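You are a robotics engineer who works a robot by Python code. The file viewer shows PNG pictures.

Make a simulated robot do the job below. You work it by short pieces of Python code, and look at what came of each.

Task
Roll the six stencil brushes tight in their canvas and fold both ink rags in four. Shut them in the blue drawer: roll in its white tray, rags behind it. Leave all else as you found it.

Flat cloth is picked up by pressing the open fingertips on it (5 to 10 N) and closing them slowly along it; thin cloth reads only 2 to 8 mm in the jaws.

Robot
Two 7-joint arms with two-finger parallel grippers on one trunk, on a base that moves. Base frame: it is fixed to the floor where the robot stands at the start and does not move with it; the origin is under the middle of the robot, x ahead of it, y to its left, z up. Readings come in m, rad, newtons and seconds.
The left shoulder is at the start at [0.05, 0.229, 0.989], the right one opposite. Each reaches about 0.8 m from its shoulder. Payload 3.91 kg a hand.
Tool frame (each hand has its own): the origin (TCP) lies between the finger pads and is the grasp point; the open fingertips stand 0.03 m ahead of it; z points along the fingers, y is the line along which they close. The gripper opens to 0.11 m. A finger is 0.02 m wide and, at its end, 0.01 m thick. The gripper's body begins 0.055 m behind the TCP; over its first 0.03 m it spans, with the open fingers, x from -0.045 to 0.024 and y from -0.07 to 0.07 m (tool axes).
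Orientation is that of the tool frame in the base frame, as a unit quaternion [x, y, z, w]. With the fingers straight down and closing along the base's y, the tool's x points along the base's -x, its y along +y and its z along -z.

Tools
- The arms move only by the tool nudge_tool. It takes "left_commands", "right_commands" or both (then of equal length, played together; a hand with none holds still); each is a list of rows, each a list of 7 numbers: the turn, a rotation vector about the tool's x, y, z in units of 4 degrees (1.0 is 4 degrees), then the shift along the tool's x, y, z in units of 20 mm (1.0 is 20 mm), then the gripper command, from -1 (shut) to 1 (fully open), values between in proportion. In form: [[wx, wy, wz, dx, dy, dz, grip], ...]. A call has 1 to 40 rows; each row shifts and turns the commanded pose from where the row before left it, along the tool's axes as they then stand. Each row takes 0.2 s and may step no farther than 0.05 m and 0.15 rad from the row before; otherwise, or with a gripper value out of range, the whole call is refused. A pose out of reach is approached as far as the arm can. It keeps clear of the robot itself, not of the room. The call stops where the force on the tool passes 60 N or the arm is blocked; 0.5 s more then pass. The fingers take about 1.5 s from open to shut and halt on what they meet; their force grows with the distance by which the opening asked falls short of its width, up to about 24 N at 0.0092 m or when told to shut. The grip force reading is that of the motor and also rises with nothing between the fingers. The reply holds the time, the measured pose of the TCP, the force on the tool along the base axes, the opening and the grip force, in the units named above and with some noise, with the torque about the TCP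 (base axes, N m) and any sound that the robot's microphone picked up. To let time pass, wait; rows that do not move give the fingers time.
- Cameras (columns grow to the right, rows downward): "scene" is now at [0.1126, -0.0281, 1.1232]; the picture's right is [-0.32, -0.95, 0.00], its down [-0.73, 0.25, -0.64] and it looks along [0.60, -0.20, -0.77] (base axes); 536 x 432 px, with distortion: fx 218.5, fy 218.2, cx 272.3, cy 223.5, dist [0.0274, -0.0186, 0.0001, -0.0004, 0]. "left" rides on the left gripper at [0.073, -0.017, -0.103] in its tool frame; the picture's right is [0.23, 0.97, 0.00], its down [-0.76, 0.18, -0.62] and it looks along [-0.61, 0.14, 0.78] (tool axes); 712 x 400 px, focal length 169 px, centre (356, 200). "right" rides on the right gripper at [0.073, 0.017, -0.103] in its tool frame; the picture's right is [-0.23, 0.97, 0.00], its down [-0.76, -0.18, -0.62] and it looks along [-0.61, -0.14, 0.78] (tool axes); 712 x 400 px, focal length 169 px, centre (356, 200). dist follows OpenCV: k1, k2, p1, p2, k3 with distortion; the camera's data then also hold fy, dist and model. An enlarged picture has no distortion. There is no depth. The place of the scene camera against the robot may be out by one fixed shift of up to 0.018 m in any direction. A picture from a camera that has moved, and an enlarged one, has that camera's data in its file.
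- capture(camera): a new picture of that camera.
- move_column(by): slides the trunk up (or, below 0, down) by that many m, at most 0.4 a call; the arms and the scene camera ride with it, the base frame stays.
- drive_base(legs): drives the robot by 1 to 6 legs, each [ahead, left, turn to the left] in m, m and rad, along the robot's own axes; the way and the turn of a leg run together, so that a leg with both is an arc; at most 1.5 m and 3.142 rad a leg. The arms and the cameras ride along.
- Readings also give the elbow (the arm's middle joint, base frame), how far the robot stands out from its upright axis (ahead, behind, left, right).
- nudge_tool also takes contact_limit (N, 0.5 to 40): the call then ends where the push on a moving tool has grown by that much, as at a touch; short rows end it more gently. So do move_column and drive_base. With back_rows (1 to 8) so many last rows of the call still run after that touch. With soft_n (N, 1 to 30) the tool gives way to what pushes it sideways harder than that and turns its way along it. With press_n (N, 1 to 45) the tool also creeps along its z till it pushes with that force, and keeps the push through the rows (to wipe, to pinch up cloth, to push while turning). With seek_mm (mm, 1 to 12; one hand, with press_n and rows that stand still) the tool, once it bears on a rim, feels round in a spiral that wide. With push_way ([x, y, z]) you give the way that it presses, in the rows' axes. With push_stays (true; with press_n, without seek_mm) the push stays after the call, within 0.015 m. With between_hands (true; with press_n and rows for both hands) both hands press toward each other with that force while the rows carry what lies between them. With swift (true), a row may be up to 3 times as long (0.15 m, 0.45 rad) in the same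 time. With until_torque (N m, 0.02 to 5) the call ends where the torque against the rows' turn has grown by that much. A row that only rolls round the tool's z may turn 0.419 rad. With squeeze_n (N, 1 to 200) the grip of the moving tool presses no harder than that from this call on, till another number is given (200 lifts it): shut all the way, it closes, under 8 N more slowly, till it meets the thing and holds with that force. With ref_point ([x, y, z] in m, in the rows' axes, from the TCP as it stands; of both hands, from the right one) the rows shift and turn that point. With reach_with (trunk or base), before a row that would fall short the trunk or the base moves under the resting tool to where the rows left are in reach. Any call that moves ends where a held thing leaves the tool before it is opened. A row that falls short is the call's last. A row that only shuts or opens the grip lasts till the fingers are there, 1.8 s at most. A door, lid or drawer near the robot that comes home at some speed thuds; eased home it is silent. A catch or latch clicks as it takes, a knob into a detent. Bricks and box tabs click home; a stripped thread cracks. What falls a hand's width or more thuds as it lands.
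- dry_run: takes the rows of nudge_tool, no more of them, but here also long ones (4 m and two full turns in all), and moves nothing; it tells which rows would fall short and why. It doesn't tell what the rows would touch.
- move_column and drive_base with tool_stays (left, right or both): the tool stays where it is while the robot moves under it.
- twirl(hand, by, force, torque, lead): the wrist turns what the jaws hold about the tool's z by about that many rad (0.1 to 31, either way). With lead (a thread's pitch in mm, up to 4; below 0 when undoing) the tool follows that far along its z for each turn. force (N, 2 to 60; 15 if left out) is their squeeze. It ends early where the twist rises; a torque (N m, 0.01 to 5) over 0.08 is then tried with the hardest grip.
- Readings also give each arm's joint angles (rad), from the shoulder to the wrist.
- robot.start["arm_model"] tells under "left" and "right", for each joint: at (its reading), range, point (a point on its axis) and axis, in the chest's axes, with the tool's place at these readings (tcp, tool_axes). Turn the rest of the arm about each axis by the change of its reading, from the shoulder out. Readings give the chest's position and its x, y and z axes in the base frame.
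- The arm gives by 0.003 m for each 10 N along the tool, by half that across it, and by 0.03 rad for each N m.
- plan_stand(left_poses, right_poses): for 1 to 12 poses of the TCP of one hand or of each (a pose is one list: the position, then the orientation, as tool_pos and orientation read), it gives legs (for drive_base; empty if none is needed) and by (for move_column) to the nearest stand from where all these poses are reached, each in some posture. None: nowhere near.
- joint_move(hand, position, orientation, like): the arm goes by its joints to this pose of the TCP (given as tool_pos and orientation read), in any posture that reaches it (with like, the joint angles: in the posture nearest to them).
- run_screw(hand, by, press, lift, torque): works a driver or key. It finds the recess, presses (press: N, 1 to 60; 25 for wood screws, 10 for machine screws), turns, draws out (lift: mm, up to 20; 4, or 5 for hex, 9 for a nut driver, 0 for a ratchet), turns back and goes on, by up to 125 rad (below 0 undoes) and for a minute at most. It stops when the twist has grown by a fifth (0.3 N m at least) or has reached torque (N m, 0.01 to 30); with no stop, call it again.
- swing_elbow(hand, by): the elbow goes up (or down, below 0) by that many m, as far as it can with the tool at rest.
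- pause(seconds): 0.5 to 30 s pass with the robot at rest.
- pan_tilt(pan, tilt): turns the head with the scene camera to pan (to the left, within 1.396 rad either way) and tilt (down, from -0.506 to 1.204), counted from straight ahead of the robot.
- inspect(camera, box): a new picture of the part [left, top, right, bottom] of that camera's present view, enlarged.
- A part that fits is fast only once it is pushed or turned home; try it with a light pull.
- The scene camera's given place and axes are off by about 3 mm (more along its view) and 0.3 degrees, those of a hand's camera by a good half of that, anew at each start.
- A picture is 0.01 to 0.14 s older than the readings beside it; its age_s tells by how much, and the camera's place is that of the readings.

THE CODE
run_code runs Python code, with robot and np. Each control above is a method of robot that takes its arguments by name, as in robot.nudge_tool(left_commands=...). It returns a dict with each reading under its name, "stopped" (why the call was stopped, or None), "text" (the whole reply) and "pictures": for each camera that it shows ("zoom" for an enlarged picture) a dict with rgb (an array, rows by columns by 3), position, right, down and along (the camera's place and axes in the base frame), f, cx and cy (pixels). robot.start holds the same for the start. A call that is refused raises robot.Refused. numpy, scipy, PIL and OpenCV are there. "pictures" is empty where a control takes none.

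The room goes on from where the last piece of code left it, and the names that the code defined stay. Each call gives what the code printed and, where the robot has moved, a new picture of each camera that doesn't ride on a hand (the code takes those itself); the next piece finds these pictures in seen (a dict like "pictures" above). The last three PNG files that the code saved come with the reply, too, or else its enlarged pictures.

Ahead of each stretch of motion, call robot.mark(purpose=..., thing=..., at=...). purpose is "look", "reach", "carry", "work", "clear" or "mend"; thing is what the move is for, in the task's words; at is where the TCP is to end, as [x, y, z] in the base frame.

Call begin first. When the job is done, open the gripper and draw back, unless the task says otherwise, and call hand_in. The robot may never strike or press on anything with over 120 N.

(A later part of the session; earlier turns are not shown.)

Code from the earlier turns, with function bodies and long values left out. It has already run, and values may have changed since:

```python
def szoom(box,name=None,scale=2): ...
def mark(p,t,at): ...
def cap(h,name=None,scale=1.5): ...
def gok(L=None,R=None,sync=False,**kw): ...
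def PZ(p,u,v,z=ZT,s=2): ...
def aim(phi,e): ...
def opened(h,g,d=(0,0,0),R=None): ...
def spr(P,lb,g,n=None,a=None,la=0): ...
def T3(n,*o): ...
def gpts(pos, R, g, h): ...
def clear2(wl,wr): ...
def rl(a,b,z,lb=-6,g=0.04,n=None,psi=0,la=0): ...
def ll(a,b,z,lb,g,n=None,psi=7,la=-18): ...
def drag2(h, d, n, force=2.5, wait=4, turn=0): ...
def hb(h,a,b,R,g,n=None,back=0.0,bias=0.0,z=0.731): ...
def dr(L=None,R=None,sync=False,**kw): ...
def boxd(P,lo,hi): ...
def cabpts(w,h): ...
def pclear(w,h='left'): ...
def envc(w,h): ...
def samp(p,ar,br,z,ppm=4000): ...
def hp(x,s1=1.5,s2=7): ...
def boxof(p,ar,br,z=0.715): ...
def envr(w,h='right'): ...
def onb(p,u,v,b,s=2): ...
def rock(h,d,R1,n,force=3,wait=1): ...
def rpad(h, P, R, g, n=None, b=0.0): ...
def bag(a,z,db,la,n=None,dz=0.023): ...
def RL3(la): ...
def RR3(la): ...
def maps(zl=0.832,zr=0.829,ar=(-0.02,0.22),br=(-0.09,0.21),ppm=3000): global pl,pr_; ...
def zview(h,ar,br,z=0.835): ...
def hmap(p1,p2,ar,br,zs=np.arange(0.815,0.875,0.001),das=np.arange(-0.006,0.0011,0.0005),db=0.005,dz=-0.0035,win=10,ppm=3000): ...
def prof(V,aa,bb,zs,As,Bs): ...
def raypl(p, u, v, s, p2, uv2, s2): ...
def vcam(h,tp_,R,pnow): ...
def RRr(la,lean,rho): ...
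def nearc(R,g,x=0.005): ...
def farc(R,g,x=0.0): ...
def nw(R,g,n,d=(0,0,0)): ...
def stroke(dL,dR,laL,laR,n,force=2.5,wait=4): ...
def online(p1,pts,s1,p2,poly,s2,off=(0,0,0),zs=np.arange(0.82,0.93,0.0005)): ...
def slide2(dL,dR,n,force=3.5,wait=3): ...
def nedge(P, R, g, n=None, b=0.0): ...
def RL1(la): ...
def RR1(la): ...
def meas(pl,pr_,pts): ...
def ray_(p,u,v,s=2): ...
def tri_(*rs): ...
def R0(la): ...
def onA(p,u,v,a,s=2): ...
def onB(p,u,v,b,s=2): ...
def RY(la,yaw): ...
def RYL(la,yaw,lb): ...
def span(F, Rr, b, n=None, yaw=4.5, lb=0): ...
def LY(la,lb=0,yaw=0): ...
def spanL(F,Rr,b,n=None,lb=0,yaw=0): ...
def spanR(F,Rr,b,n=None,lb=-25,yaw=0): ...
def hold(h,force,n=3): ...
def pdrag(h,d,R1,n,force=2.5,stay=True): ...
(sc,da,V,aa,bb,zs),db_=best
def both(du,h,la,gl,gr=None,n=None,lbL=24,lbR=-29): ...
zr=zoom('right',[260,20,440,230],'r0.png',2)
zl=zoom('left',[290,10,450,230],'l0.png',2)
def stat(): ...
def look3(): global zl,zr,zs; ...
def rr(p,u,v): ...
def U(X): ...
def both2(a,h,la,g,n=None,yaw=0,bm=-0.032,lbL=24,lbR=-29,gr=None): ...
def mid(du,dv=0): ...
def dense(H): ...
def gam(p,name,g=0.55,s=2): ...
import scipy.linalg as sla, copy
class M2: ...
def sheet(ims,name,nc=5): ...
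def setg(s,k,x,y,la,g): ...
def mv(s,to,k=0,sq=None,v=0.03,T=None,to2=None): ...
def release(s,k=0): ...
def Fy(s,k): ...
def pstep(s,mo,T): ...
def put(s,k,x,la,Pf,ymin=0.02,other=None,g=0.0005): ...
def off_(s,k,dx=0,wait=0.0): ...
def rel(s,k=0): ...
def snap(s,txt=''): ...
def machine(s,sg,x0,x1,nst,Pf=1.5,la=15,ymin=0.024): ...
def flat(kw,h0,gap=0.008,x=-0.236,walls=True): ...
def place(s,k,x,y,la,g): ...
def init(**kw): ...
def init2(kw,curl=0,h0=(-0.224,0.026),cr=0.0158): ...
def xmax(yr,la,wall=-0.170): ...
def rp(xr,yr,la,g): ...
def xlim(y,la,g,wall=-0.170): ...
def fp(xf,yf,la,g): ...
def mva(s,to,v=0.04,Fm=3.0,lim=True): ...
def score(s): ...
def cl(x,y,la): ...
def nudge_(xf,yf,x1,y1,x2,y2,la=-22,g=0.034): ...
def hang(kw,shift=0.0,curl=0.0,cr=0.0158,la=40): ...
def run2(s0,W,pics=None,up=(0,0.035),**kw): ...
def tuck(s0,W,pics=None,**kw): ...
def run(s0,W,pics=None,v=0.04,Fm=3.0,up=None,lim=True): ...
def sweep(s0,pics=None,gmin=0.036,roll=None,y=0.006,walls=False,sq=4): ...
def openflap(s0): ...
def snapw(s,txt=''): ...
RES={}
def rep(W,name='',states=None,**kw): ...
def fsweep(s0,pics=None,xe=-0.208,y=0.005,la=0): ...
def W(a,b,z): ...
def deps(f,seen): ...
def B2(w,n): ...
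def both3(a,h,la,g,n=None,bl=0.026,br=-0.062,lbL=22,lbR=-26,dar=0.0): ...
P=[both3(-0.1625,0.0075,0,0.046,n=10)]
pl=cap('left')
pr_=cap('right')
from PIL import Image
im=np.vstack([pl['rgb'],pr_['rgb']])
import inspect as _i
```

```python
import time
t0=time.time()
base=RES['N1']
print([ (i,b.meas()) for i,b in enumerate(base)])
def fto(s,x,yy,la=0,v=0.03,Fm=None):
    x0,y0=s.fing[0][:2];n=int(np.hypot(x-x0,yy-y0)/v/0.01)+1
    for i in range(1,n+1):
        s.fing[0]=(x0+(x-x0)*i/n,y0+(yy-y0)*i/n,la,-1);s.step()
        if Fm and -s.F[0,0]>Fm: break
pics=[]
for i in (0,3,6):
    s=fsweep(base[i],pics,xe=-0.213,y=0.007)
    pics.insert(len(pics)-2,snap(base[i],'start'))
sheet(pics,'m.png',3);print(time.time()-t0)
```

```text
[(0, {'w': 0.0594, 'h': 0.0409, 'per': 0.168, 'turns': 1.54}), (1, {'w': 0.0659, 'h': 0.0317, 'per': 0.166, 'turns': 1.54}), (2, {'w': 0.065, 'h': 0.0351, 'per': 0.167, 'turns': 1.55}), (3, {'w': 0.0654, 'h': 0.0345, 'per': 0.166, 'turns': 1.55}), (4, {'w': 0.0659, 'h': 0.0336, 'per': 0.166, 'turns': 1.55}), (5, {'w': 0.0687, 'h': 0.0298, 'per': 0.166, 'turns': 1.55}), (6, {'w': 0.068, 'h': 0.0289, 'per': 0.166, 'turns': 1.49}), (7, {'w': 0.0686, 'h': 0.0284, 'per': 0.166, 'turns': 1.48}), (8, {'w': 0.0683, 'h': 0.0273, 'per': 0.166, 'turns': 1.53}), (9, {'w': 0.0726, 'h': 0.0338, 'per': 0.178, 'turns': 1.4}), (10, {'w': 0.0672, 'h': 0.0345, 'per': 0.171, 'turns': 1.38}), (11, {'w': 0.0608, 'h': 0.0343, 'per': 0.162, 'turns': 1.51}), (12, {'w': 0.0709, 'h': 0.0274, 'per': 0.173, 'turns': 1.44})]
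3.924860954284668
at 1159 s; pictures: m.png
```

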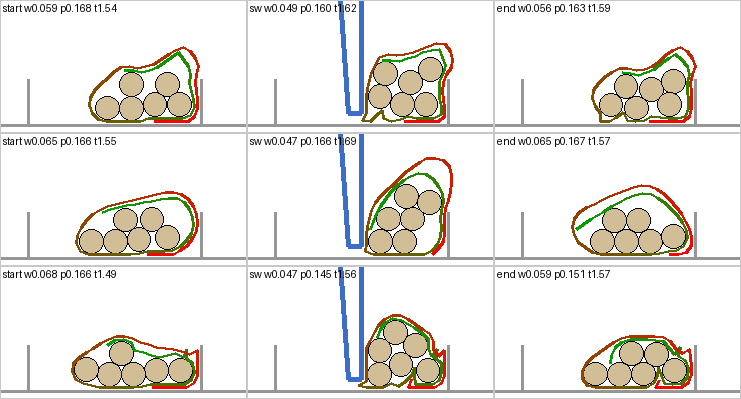

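```python
def bp(xr,h,g,n=None,la=0):
    a,hh,_,_=rp(xr,h,la,g); return both3(a,hh,la,g,n)
P=[bp(-0.1370,0.0125,0.051,n=3),bp(-0.1360,0.0135,0.074,n=7)]
mark('clear','canvas roll with the brushes',P[-1][0][0])
r=gok([p[0] for p in P],[p[1] for p in P],True,v=0.01,sm=0.8)
look3()
```

```text
rows 11 t=1162.0 stop None
  l tip [-0.1731  0.026   0.7044] err [ 0.   0.1 -1.1] 0.3deg F [ 0.3 -0.6 -0.1] gap 0.0745 gf 0.1 q [ 1.05  0.51 -1.38  2.04 -1.96  1.32 -0.12]
  r tip [-0.1739 -0.0622  0.7009] err [-0.9  0.  -1.4] 0.4deg F [-1.1 -0.2  0.7] gap 0.0752 gf 0.0 q [ 1.22  0.96 -1.58  2.18 -1.75  1.02 -0.38]
   ["left joints allow a turn about the tool's z of: [2.967, -3.665]", "right joints allow a turn about the tool's z of: [3.316, -2.618]"]
at 1162 s; pictures: scene, r0.png, l0.png, s0.png
```

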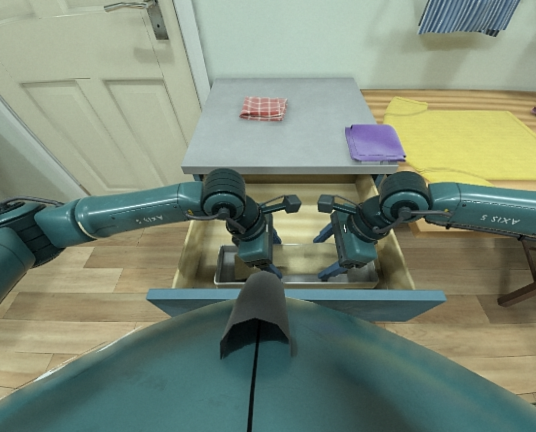

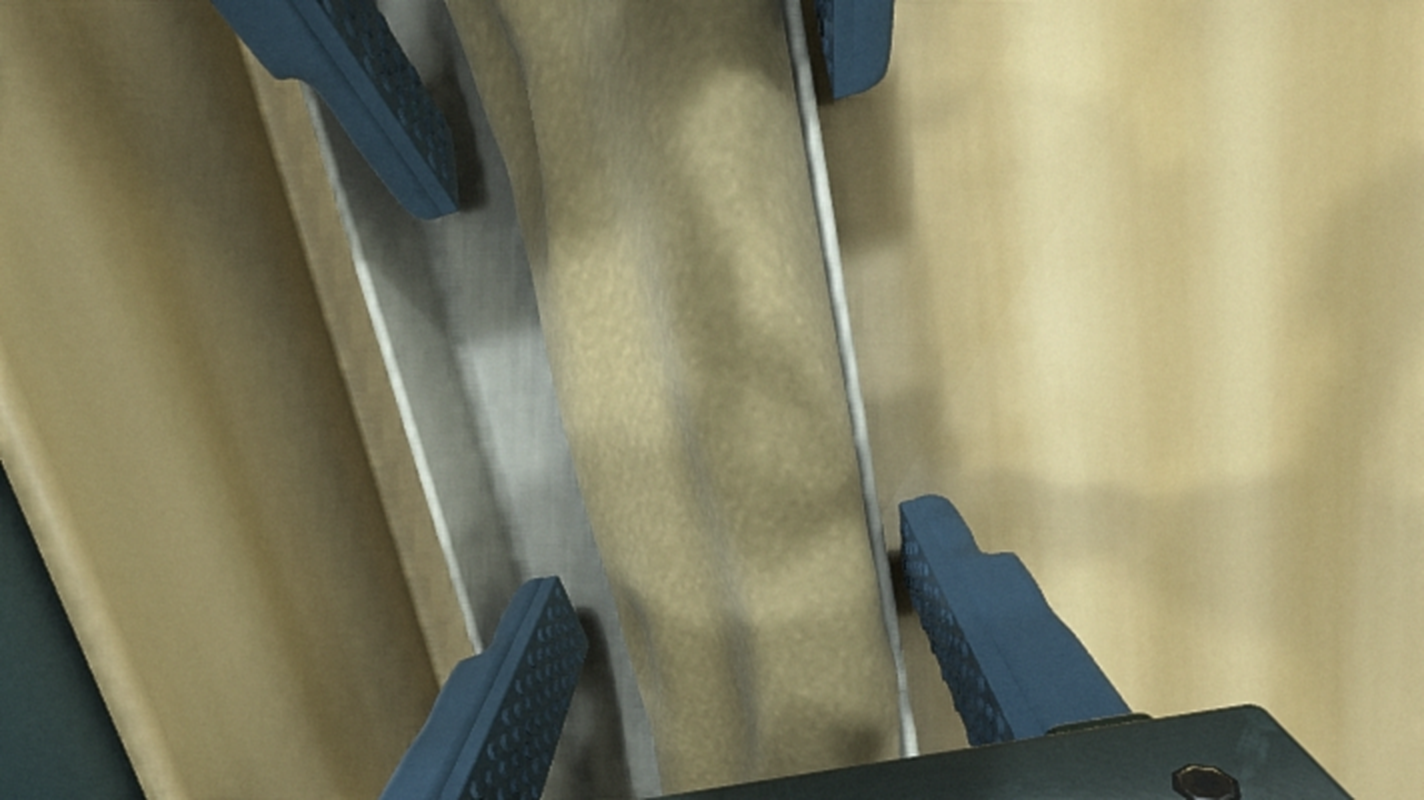

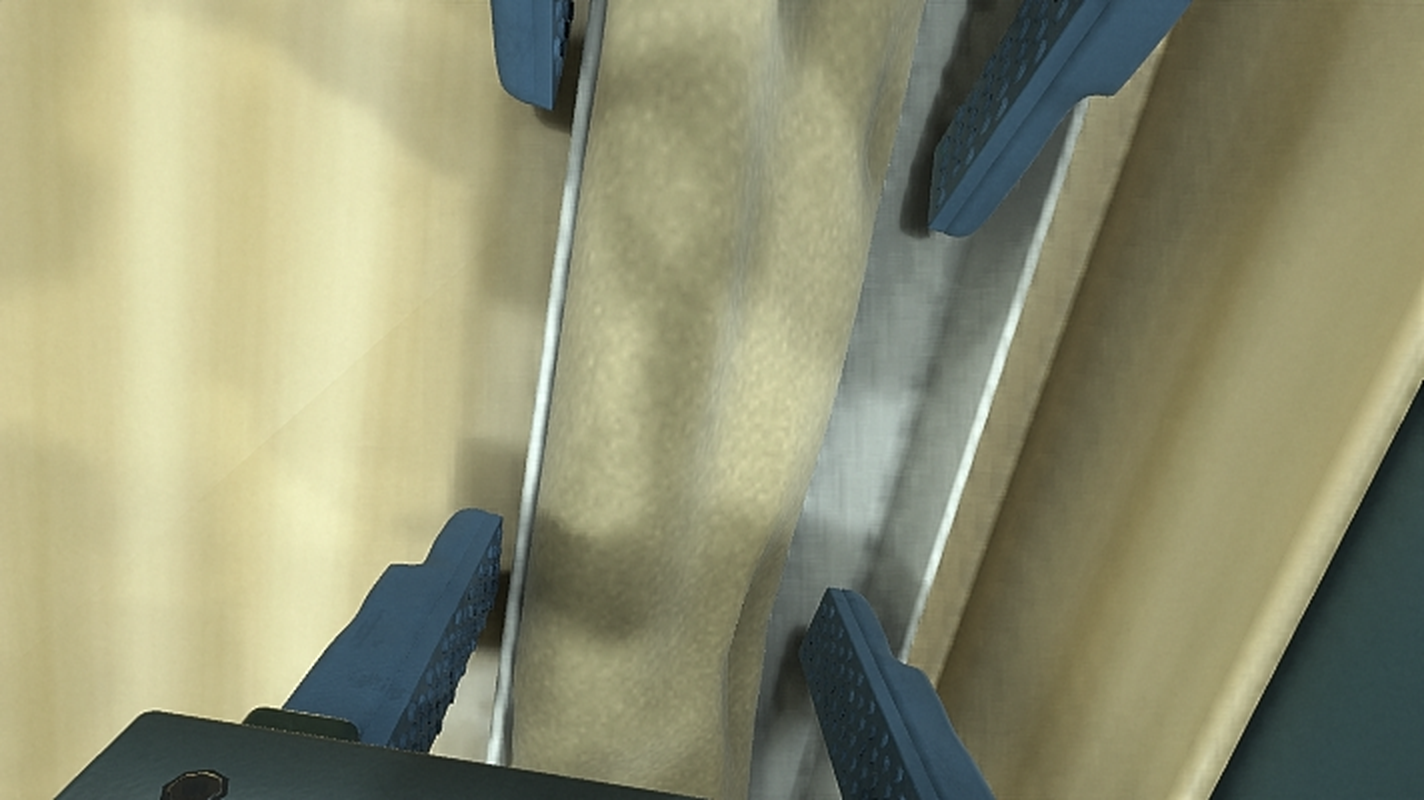

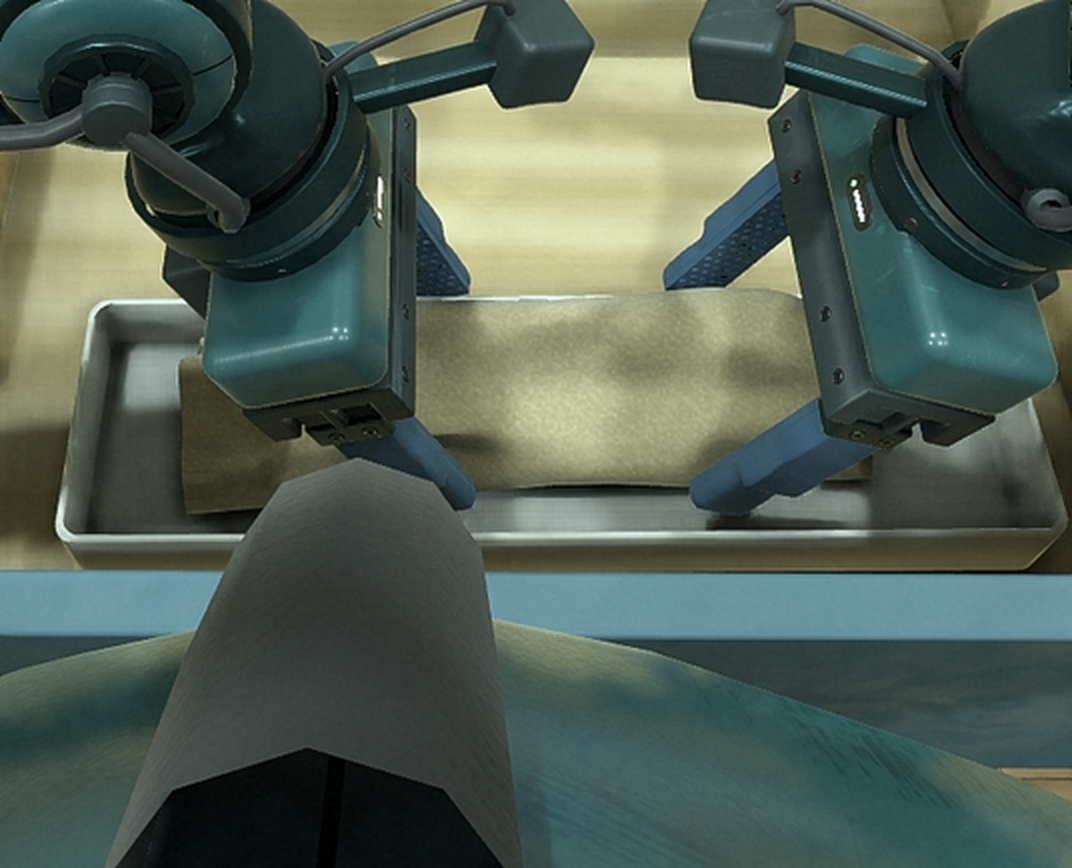

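```python
print('r front',[np.round(PZ(zr,u,v,0.697),4) for u,v in [(447,0),(510,180),(545,320),(580,480),(625,630),(662,790)]])
print('l front',[np.round(PZ(zl,u,v,0.700),4) for u,v in [(926,0),(886,190),(845,360),(805,500),(768,620),(748,790)]])
print('rear rim r',[np.round(PZ(zr,u,v,0.712),4) for u,v in [(793,0),(835,280),(875,530),(908,750)]])
print('rear rim l',[np.round(PZ(zl,u,v,0.716),4) for u,v in [(598,0),(562,260),(530,500),(497,760)]])
sc,da,V,aa,bb,zz=hmap(zl,zr,(-0.22,-0.13),(-0.09,0.06),zs=np.arange(0.692,0.745,0.001),das=np.arange(-0.004,0.0011,0.001),db=0.005,dz=-0.0035)
print(sc,da)
prof(V,aa,bb,zz,np.arange(-0.21,-0.139,0.005),[-0.07,-0.05,-0.03,-0.01,0.01,0.03])
```

```text
r front [array([-0.2084,  0.066 ,  0.697 ]), array([-0.2047,  0.032 ,  0.697 ]), array([-0.2047,  0.0038,  0.697 ]), array([-0.2058, -0.0312,  0.697 ]), array([-0.204 , -0.0681,  0.697 ]), array([-0.2047, -0.1111,  0.697 ])]
l front [array([-0.2018, -0.1008,  0.7   ]), array([-0.2039, -0.068 ,  0.7   ]), array([-0.2047, -0.0341,  0.7   ]), array([-0.204 , -0.0021,  0.7   ]), array([-0.2026,  0.0286,  0.7   ]), array([-0.2095,  0.0765,  0.7   ])]
rear rim r [array([-0.1415,  0.0371,  0.712 ]), array([-0.1419, -0.0086,  0.712 ]), array([-0.1419, -0.0565,  0.712 ]), array([-0.1423, -0.1055,  0.712 ])]
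rear rim l [array([-0.1395, -0.0737,  0.716 ]), array([-0.1399, -0.0334,  0.716 ]), array([-0.1405,  0.0116,  0.716 ]), array([-0.1417,  0.0721,  0.716 ])]
0.76399094 -0.002
a\b      -0.070    -0.050    -0.030    -0.010     0.010     0.030
-0.210  0.692(8)  0.692(6)  0.745(9)  0.745(8)  0.715(5)  0.692(6) 
-0.205  0.706(8)  0.695(6)  0.745(8)  0.744(8)  0.701(5)  0.693(6) 
-0.200  0.707(8)  0.710(4)  0.745(7)  0.745(7)  0.712(6)  0.702(7) 
-0.195  0.712(8)  0.712(4)  0.745(3)  0.739(5)  0.714(7)  0.706(8) 
-0.190  0.715(8)  0.714(6)  0.715(6)  0.716(6)  0.716(8)  0.714(9) 
-0.185  0.717(8)  0.716(7)  0.717(7)  0.717(7)  0.717(8)  0.715(8) 
-0.180  0.717(7)  0.718(8)  0.720(7)  0.719(6)  0.718(7)  0.715(3) 
-0.175  0.735(3)  0.720(7)  0.729(5)  0.727(6)  0.719(5)  0.699(3) 
-0.170  0.729(2)  0.733(4)  0.733(6)  0.731(6)  0.729(5)  0.700(3) 
-0.165  0.727(4)  0.734(6)  0.734(8)  0.733(8)  0.731(8)  0.733(3) 
-0.160  0.723(5)  0.735(8)  0.734(9)  0.734(8)  0.732(9)  0.733(3) 
-0.155  0.722(3)  0.734(8)  0.734(8)  0.733(9)  0.731(9)  0.730(3) 
-0.150  0.717(3)  0.732(5)  0.732(9)  0.732(9)  0.730(8)  0.706(2) 
-0.145  0.699(5)  0.709(6)  0.723(9)  0.702(9)  0.708(9)  0.703(7) 
-0.140  0.692(6)  0.701(8)  0.702(9)  0.699(9)  0.704(9)  0.692(8)
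at 1162 s; pictures: none, as the robot has not moved
```

```python
print(M2.L,M2.N,M2.r,M2.t)
print('left end front',[np.round(PZ(zs,187,513,z),4) for z in (0.695,0.70,0.705)],'rear top',[np.round(PZ(zs,180,360,z),4) for z in (0.705,0.715,0.725)])
print('mid front',np.round(PZ(zs,580,485,0.698),4),'right end',np.round(PZ(zs,872,478,0.698),4),'front rim',np.round(PZ(zs,200,538,0.716),4),np.round(PZ(zs,600,535,0.716),4),'rear rim',np.round(PZ(zs,160,301,0.716),4))
def sq(s0,xe=-0.213,y=0.005,la=0,rel='ret',pics=None,Fm=10):
    s=copy.deepcopy(s0);xf=s.P[:s.n,0].min()-0.003
    place(s,0,*fp(xf,0.04,la,0.075));s.fing[1]=(0.2,0.3,0,1)
    fto(s,xf,y,la,0.08);fto(s,xe,y,la,0.02,Fm)
    if pics is not None: pics.append(snap(s,'sw'))
    x=s.fing[0][0]
    if rel=='ret': fto(s,x-0.024,y+0.003,la,0.02);fto(s,x-0.024,0.045,la,0.08)
    elif rel=='up': fto(s,x-0.002,0.055,la,0.03)
    elif rel=='diag': fto(s,x-0.024,y+0.035,la,0.03)
    place(s,0,0.3,0.3,0,0.001);mv(s,s.G[0],T=0.8)
    if pics is not None: pics.append(snap(s,'end'))
    return s
t0=time.time()
S1=[sq(b,y=0.007) for b in base]
print([s.meas()['w'] for s in S1],time.time()-t0)
```

```text
0.25 56 0.00625 0.0018
left end front [array([-0.2169,  0.1151,  0.695 ]), array([-0.219 ,  0.1142,  0.7   ]), array([-0.221 ,  0.1133,  0.705 ])] rear top [array([-0.1625,  0.1219,  0.705 ]), array([-0.1679,  0.1199,  0.715 ]), array([-0.1734,  0.1179,  0.725 ])]
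mid front [-0.2076 -0.0217  0.698 ] right end [-0.2048 -0.1242  0.698 ] front rim [-0.2341  0.1062  0.716 ] [-0.2329 -0.0246  0.716 ] rear rim [-0.1441  0.1296  0.716 ]
[0.0546, 0.0517, 0.0564, 0.0643, 0.0563, 0.058, 0.0599, 0.0628, 0.0587, 0.0585, 0.0603, 0.0553, 0.0575] 17.640445709228516
at 1162 s; pictures: none, as the robot has not moved
```

```python
t0=time.time()
idx=[3,5,6,7,8,10]
print('start',[S1[i].meas()['w'] for i in idx])
OUT={}
for nm,kw in dict(low=dict(y=0.002),lowup=dict(y=0.002,rel='up'),lowdeep=dict(y=0.002,xe=-0.206),lowshort=dict(y=0.002,xe=-0.218),tilt=dict(y=0.002,la=-12)).items():
    OUT[nm]=[sq(S1[i],**kw) for i in idx]
    print(nm,[(s.meas()['w'],s.meas()['turns']) for s in OUT[nm]],round(time.time()-t0))
```

```text
start [0.0643, 0.058, 0.0599, 0.0628, 0.0587, 0.0603]
low [(0.0667, 1.6), (0.0546, 1.66), (0.0566, 1.6), (0.0602, 1.64), (0.0542, 1.75), (0.055, 1.51)] 7
lowup [(0.0656, 1.6), (0.055, 1.66), (0.0565, 1.6), (0.0596, 1.62), (0.0568, 1.72), (0.06, 1.52)] 14
lowdeep [(0.0667, 1.6), (0.0579, 1.63), (0.0555, 1.57), (0.0439, 1.69), (0.051, 1.73), (0.0615, 1.54)] 23
lowshort [(0.0667, 1.6), (0.0615, 1.63), (0.0599, 1.56), (0.0608, 1.63), (0.0584, 1.7), (0.0604, 1.51)] 29
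tilt [(0.0633, 1.58), (0.0573, 1.66), (0.058, 1.55), (0.0611, 1.61), (0.0582, 1.71), (0.0616, 1.53)] 37
at 1162 s; pictures: none, as the robot has not moved
```

```python
P=[both3(-0.1735,0.0035,0,0.0745,n=3)]
mark('work','canvas roll with the brushes',P[-1][0][0])
r=gok([p[0] for p in P],[p[1] for p in P],True,v=0.01,sm=0.8)
```

```text
rows 4 t=1163.1 stop None
  l tip [-0.1739  0.0262  0.695 ] err [-0.3  0.3 -0.5] 0.3deg F [ 0.3 -0.3 -0.1] gap 0.0745 gf 0.0 q [ 1.04  0.51 -1.39  2.03 -1.98  1.3  -0.13]
  r tip [-0.1735 -0.0622  0.6925] err [ 0.  -0.2  0.1] 0.2deg F [-1.2 -0.4  0.6] gap 0.0752 gf 0.1 q [ 1.2   0.96 -1.59  2.17 -1.76  1.   -0.39]
   ["left joints allow a turn about the tool's z of: [2.967, -3.665]", "right joints allow a turn about the tool's z of: [3.491, -2.618]"]
at 1163 s; pictures: scene
```

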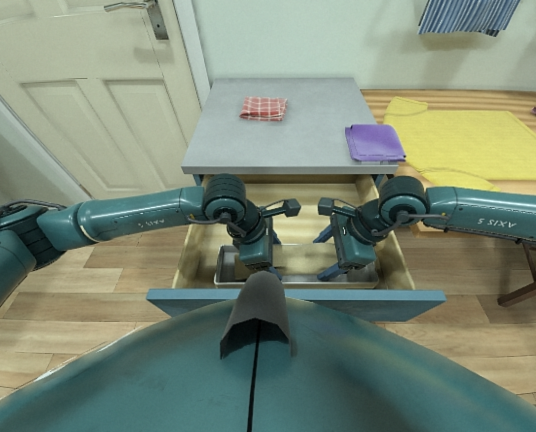

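```python
P=[both3(-0.1735,0.0008,0,0.071,n=2),both3(-0.1735,0.0008,0,0.046,n=9)]
r=gok([p[0] for p in P],[p[1] for p in P],True,v=0.01,sm=0.8)
look3()
```

```text
rows 12 t=1166.7 stop None
  l tip [-0.1724  0.0262  0.6931] err [1.  0.1 0.4] 0.4deg F [ 0.4 -0.5  0.5] gap 0.0456 gf 0.7 q [ 1.04  0.51 -1.4   2.03 -1.99  1.31 -0.12]
  r tip [-0.1738 -0.0617  0.6898] err [-0.2  0.2  0.1] 0.3deg F [-1.8 -0.2  0.6] gap 0.0462 gf 0.2 q [ 1.19  0.96 -1.59  2.16 -1.77  1.   -0.39]
   ["left joints allow a turn about the tool's z of: [2.967, -3.665]", "right joints allow a turn about the tool's z of: [3.491, -2.618]"]
at 1167 s; pictures: scene, r0.png, l0.png, s0.png
```

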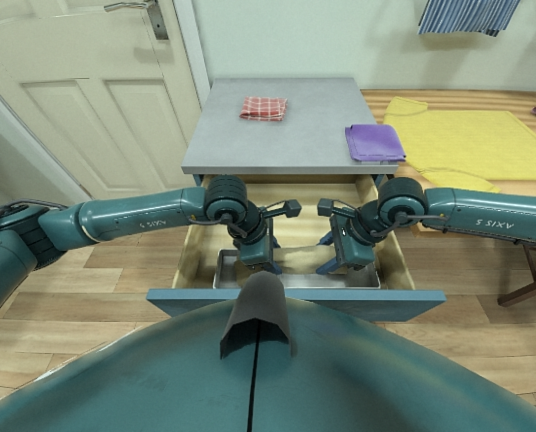

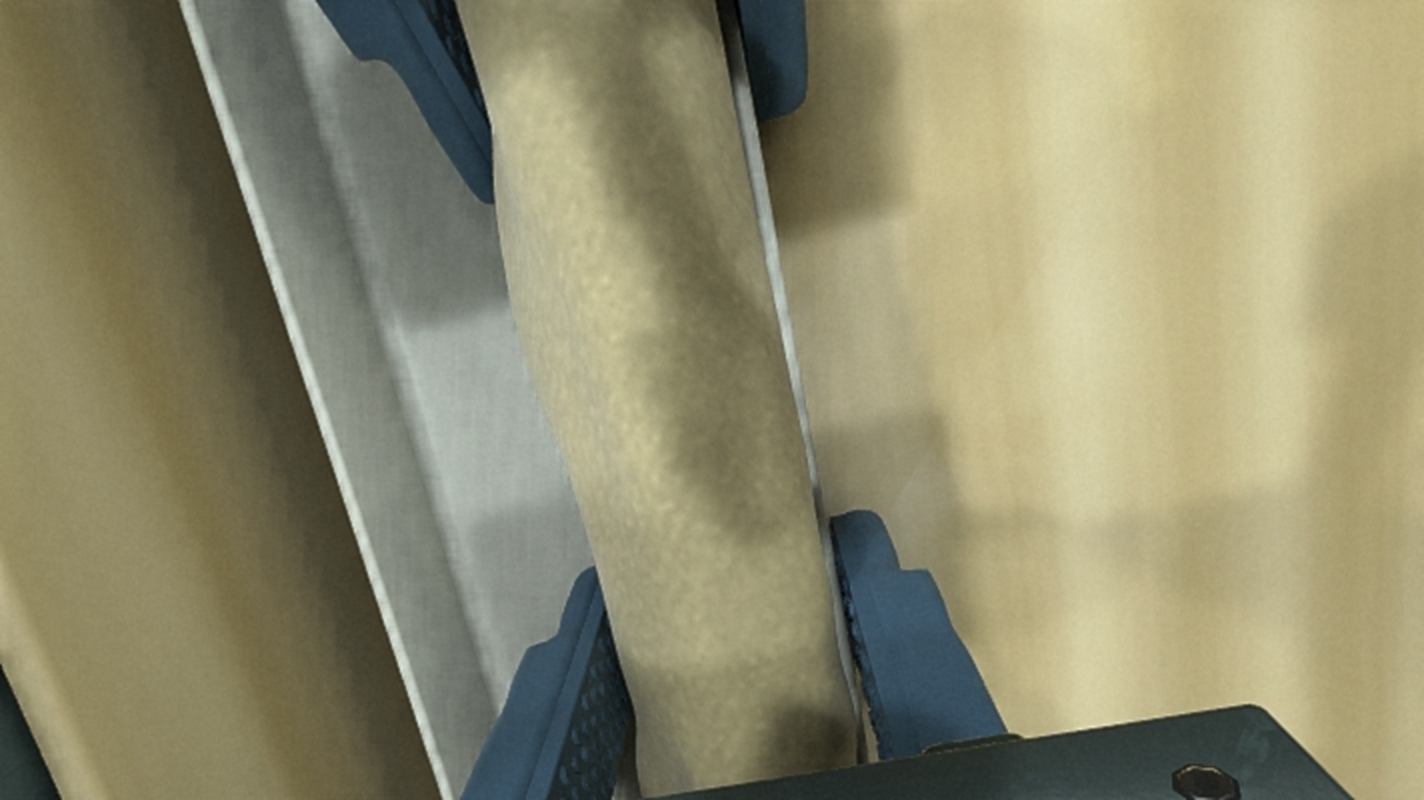

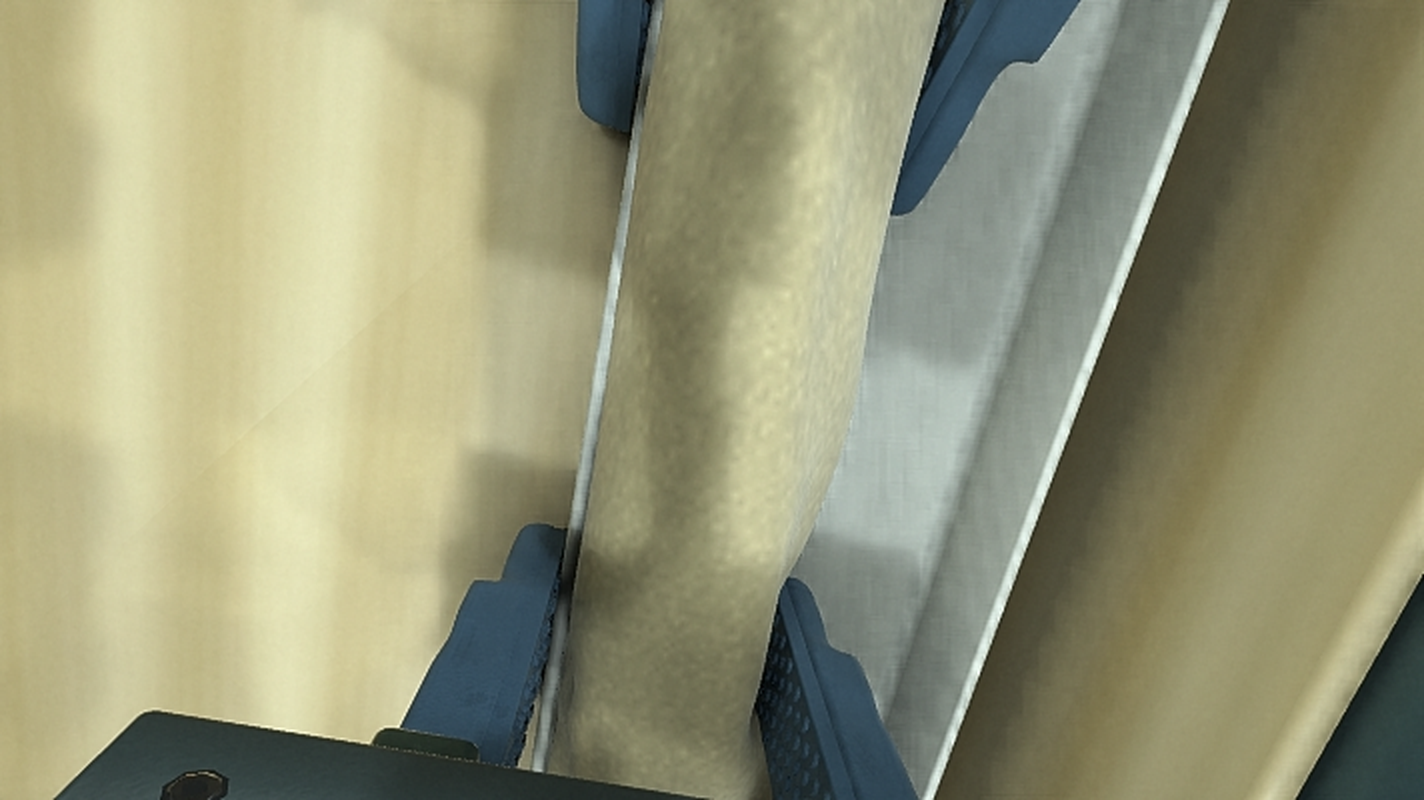

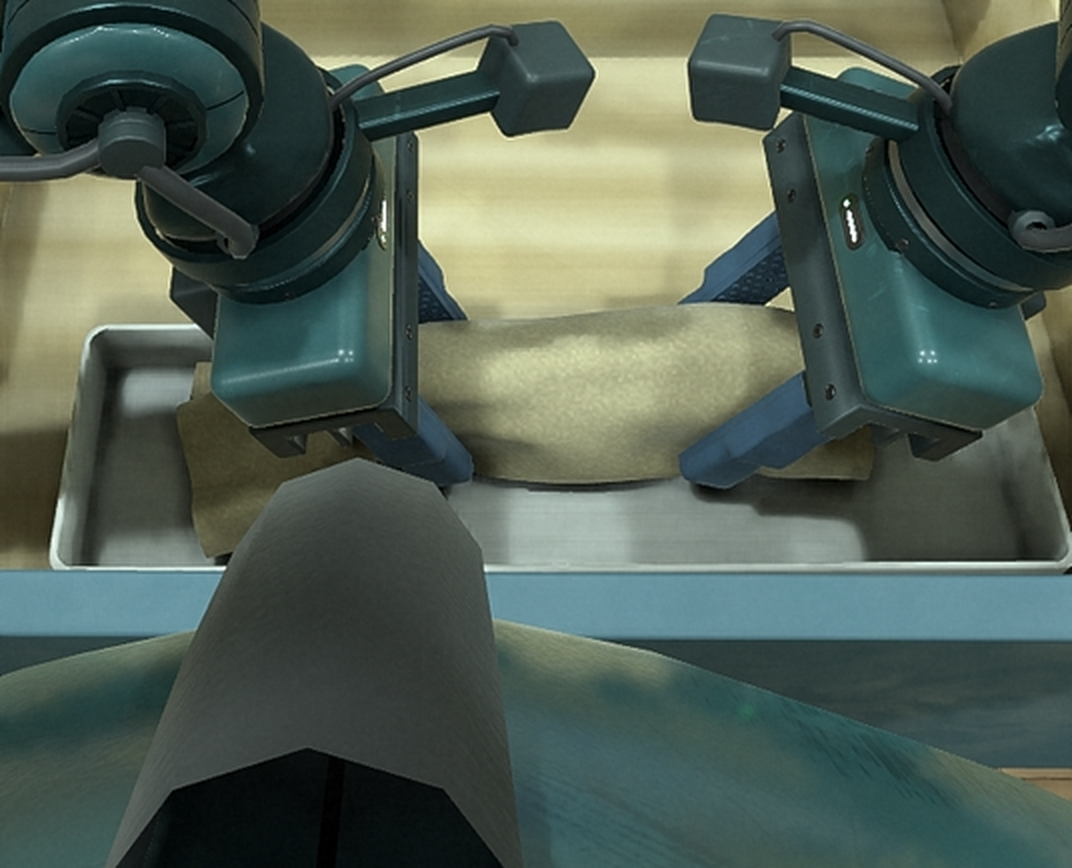

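```python
sc,da,V,aa,bb,zz=hmap(zl,zr,(-0.22,-0.14),(-0.09,0.06),zs=np.arange(0.700,0.760,0.001),das=np.arange(-0.004,0.0011,0.001),db=0.005,dz=-0.0035)
print(sc,da)
prof(V,aa,bb,zz,np.arange(-0.205,-0.149,0.005),[-0.06,-0.045,-0.03,-0.015,0.0,0.015])
print('left end front',[np.round(PZ(zs,210,557,z),4) for z in (0.695,0.70,0.71,0.72)],'rear top',[np.round(PZ(zs,178,405,z),4) for z in (0.705,0.715,0.725)])
z1=szoom([205,245,275,300],'s1.png')
```

```text
0.7116204 -0.002
a\b      -0.060    -0.045    -0.030    -0.015     0.000     0.015
-0.205  0.705(7)  0.749(7)  0.760(8)  0.760(9)  0.752(8)  0.743(5) 
-0.200  0.704(8)  0.707(7)  0.760(7)  0.760(8)  0.758(7)  0.720(4) 
-0.195  0.704(9)  0.732(7)  0.760(3)  0.760(5)  0.740(3)  0.722(7) 
-0.190  0.717(8)  0.734(8)  0.709(2)  0.756(3)  0.742(4)  0.723(8) 
-0.185  0.723(7)  0.742(6)  0.718(4)  0.755(4)  0.745(5)  0.725(8) 
-0.180  0.737(1)  0.731(5)  0.742(6)  0.741(7)  0.730(7)  0.723(3) 
-0.175  0.736(2)  0.742(8)  0.742(9)  0.742(9)  0.740(9)  0.723(3) 
-0.170  0.736(3)  0.742(7)  0.742(8)  0.741(9)  0.739(9)  0.721(3) 
-0.165  0.707(2)  0.738(6)  0.740(6)  0.739(9)  0.738(9)  0.719(3) 
-0.160  0.708(5)  0.720(4)  0.733(7)  0.736(8)  0.726(5)  0.719(7) 
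-0.155  0.713(6)  0.709(4)  0.726(8)  0.729(8)  0.718(7)  0.719(8) 
-0.150  0.713(6)  0.712(4)  0.724(8)  0.717(9)  0.718(7)  0.719(7) 
left end front [array([-0.2326,  0.1057,  0.695 ]), array([-0.2345,  0.1049,  0.7   ]), array([-0.2382,  0.1033,  0.71  ]), array([-0.242 ,  0.1018,  0.72  ])] rear top [array([-0.1806,  0.1207,  0.705 ]), array([-0.1857,  0.1187,  0.715 ]), array([-0.1907,  0.1168,  0.725 ])]
at 1167 s; pictures: s1.png
```

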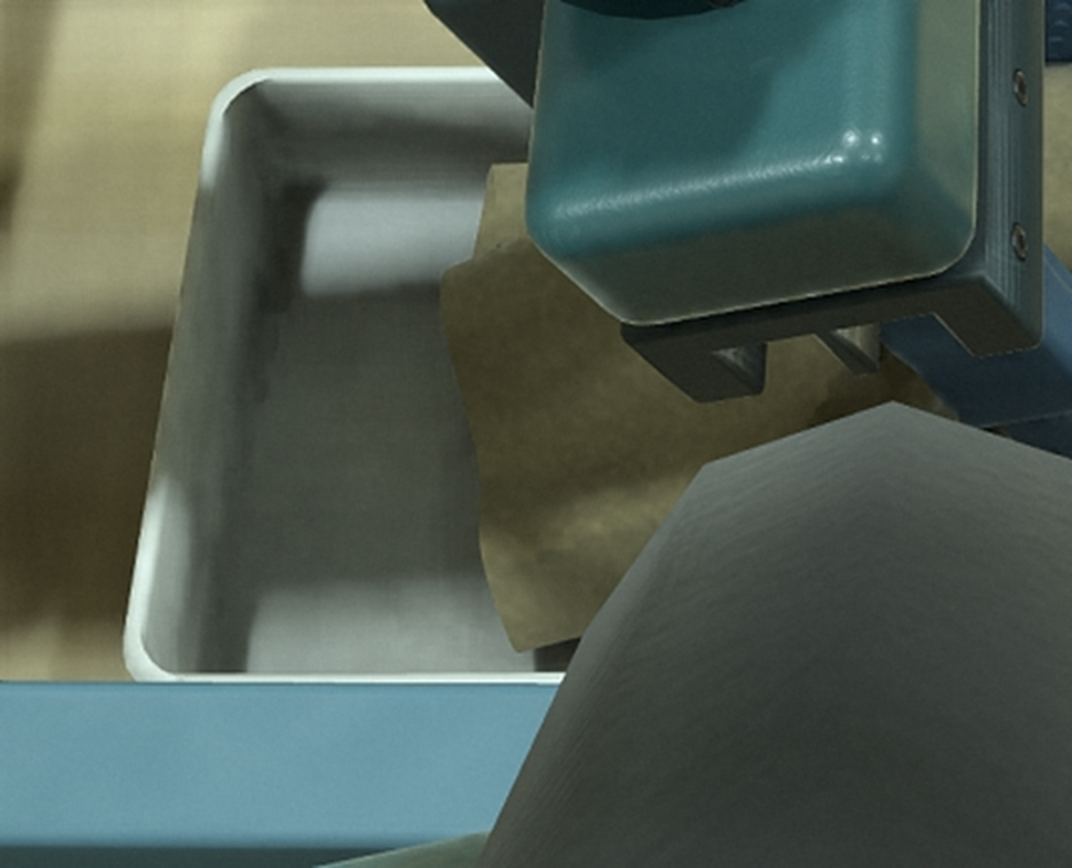

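```python
P=[bp(-0.1480,0.0015,0.052,n=4),bp(-0.1470,0.003,0.073,n=9)]
mark('clear','canvas roll with the brushes',P[-1][0][0])
r=gok([p[0] for p in P],[p[1] for p in P],True,v=0.01,sm=0.8)
look3()
```

```text
rows 14 t=1169.8 stop None
  l tip [-0.1834  0.0259  0.6954] err [ 0.2 -0.   0.4] 0.2deg F [ 0.2 -0.2  0.1] gap 0.0727 gf 0.1 q [ 1.03  0.52 -1.4   2.07 -2.    1.31 -0.09]
  r tip [-0.1824 -0.0619  0.6905] err [ 0.9  0.1 -1.4] 0.3deg F [-1.1 -0.4  0.8] gap 0.0714 gf 0.0 q [ 1.18  0.98 -1.59  2.2  -1.8   0.99 -0.36]
   ["left joints allow a turn about the tool's z of: [3.142, -3.665]", "right joints allow a turn about the tool's z of: [3.316, -2.618]"]
at 1170 s; pictures: scene, r0.png, l0.png, s0.png
```

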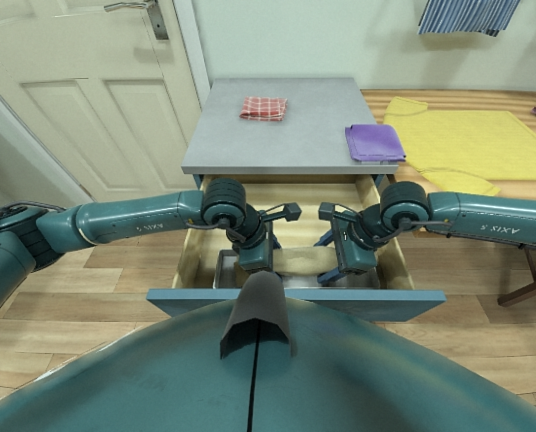

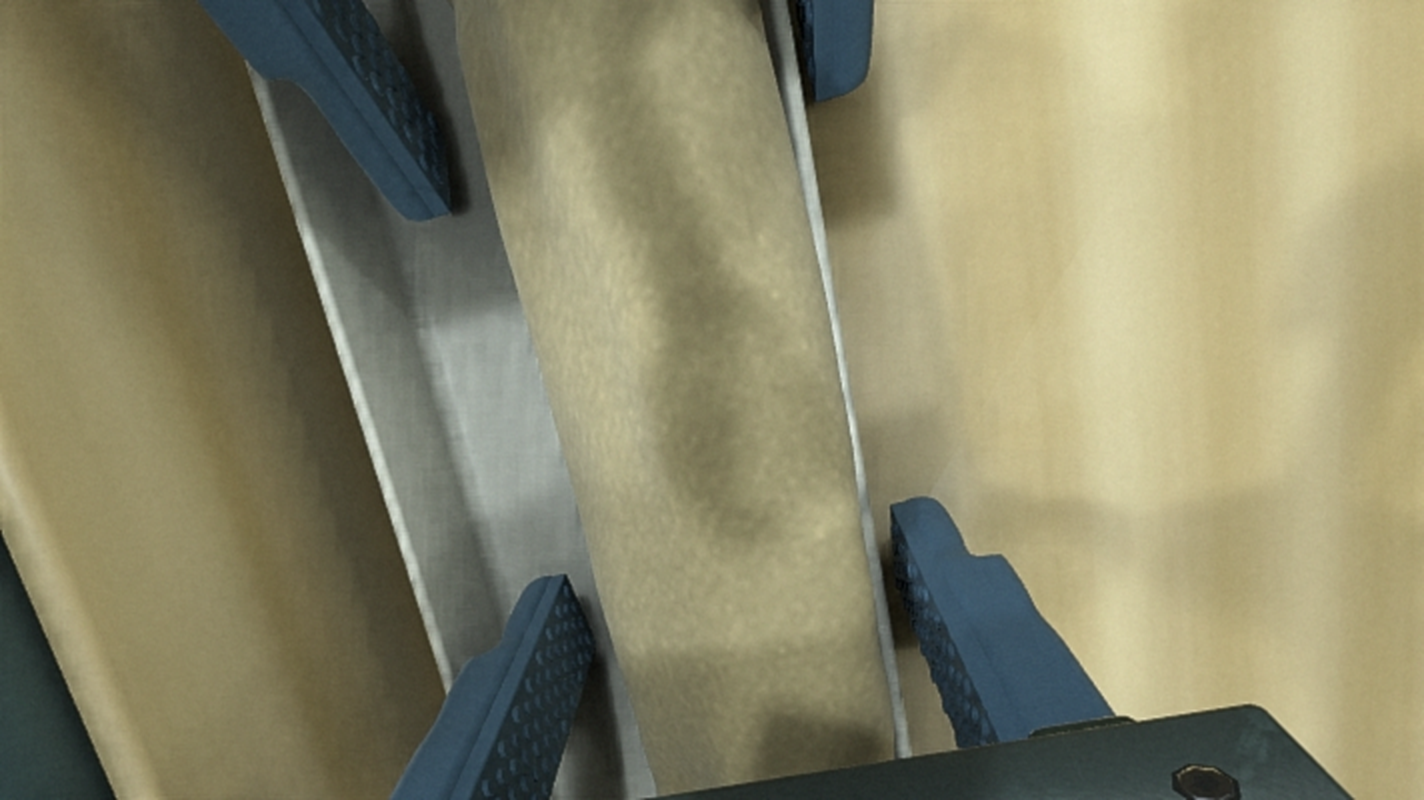

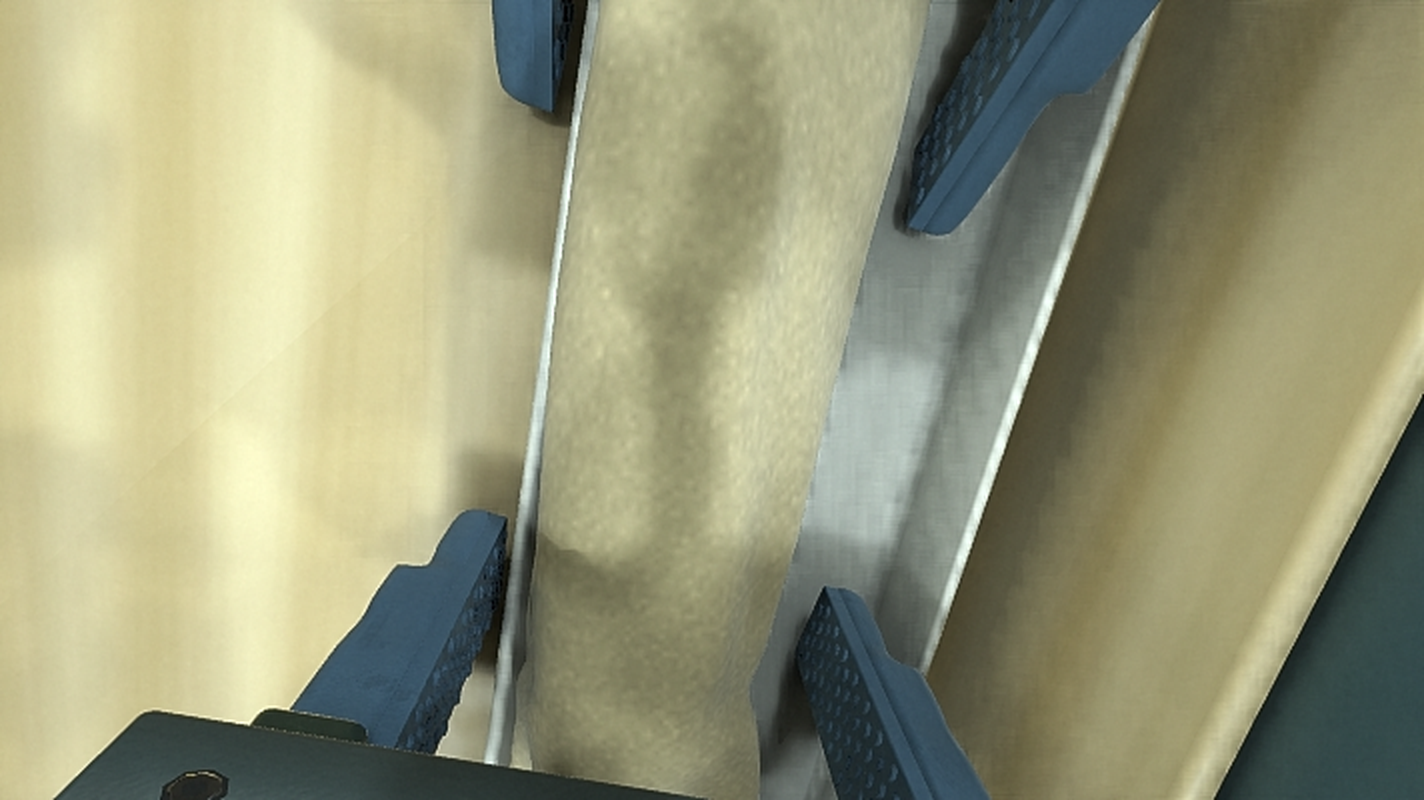

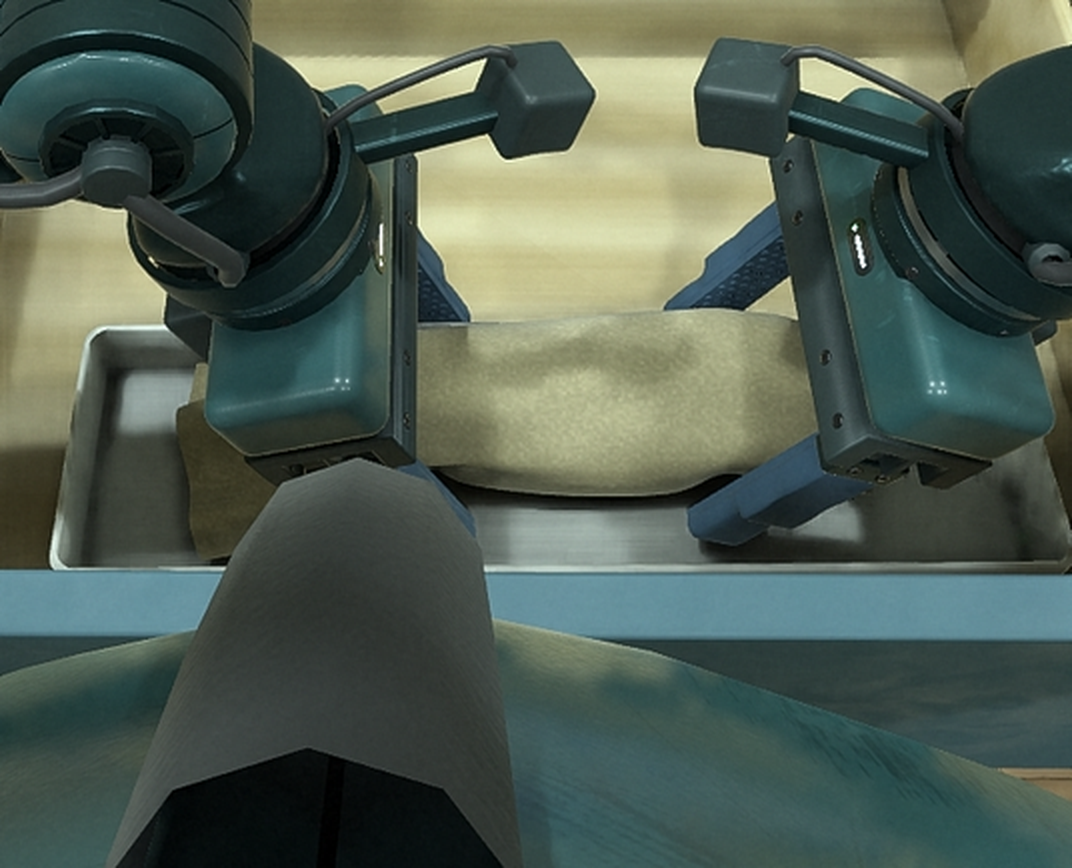

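```python
for z in (0.70,0.71):
    print('r front',z,[np.round(PZ(zr,u,v,z-0.003)[:2],4) for u,v in [(457,0),(485,160),(530,330),(575,490),(620,640),(655,790)]])
    print('l front',z,[np.round(PZ(zl,u,v,z)[:2],4) for u,v in [(930,0),(885,190),(843,360),(808,500),(775,620),(752,690),(760,790)]])
print('rear rim r',[np.round(PZ(zr,u,v,0.712),4) for u,v in [(783,0),(828,280),(870,530),(903,750)]])
print('rear rim l',[np.round(PZ(zl,u,v,0.716),4) for u,v in [(592,0),(556,260),(525,500),(495,760)]])
sc,da,V,aa,bb,zz=hmap(zl,zr,(-0.225,-0.14),(-0.09,0.06),zs=np.arange(0.700,0.755,0.001),das=np.arange(-0.004,0.0011,0.001),db=0.005,dz=-0.0035)
print(sc,da)
prof(V,aa,bb,zz,np.arange(-0.21,-0.149,0.005),[-0.06,-0.045,-0.03,-0.015,0.0,0.015])
z1=szoom([205,245,275,300],'s1.png');z2=szoom([310,240,385,300],'s2.png')
```

```text
r front 0.7 [array([-0.2114,  0.0585]), array([-0.2139,  0.0315]), array([-0.2136, -0.0008]), array([-0.2126, -0.0344]), array([-0.211 , -0.0691]), array([-0.2117, -0.1068])]
l front 0.7 [array([-0.2103, -0.0944]), array([-0.2113, -0.0633]), array([-0.212 , -0.0314]), array([-0.2125, -0.0015]), array([-0.2123,  0.0272]), array([-0.2112,  0.0456]), array([-0.2204,  0.0722])]
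r front 0.71 [array([-0.2082,  0.0507]), array([-0.2106,  0.0256]), array([-0.2103, -0.0046]), array([-0.2094, -0.0359]), array([-0.2079, -0.0682]), array([-0.2086, -0.1033])]
l front 0.71 [array([-0.2073, -0.0873]), array([-0.2083, -0.0584]), array([-0.2089, -0.0286]), array([-0.2094, -0.0008]), array([-0.2092,  0.0259]), array([-0.2081,  0.0431]), array([-0.2167,  0.0679])]
rear rim r [array([-0.1521,  0.0313,  0.712 ]), array([-0.1524, -0.0117,  0.712 ]), array([-0.1523, -0.0565,  0.712 ]), array([-0.1531, -0.1019,  0.712 ])]
rear rim l [array([-0.1501, -0.068 ,  0.716 ]), array([-0.1504, -0.0303,  0.716 ]), array([-0.1511,  0.0118,  0.716 ]), array([-0.1529,  0.0683,  0.716 ])]
0.64437157 -0.002
a\b      -0.060    -0.045    -0.030    -0.015     0.000     0.015
-0.210  0.730(4)  0.700(5)  0.749(7)  0.741(6)  0.751(3)  0.700(1) 
-0.205  0.701(5)  0.705(3)  0.755(5)  0.755(4)  0.755(1)  0.755(2) 
-0.200  0.713(7)  0.712(3)  0.700(1)  0.722(2)  0.708(0)  0.720(4) 
-0.195  0.725(6)  0.713(4)  0.725(3)  0.724(4)  0.725(3)  0.725(4) 
-0.190  0.736(1)  0.729(7)  0.731(6)  0.732(6)  0.730(8)  0.728(4) 
-0.185  0.745(2)  0.735(8)  0.734(7)  0.735(8)  0.734(8)  0.735(2) 
-0.180  0.735(2)  0.736(9)  0.736(8)  0.736(9)  0.735(8)  0.718(4) 
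-0.175  0.700(4)  0.736(9)  0.736(9)  0.736(9)  0.735(9)  0.718(3) 
-0.170  0.746(4)  0.736(8)  0.736(8)  0.735(8)  0.735(8)  0.733(5) 
-0.165  0.731(2)  0.735(5)  0.735(8)  0.734(8)  0.734(7)  0.732(7) 
-0.160  0.732(3)  0.717(4)  0.733(7)  0.732(8)  0.725(7)  0.715(6) 
-0.155  0.713(4)  0.712(7)  0.713(8)  0.717(9)  0.714(8)  0.717(7) 
-0.150  0.700(2)  0.707(8)  0.711(8)  0.708(9)  0.712(8)  0.700(7)
at 1170 s; pictures: s1.png, s2.png
```

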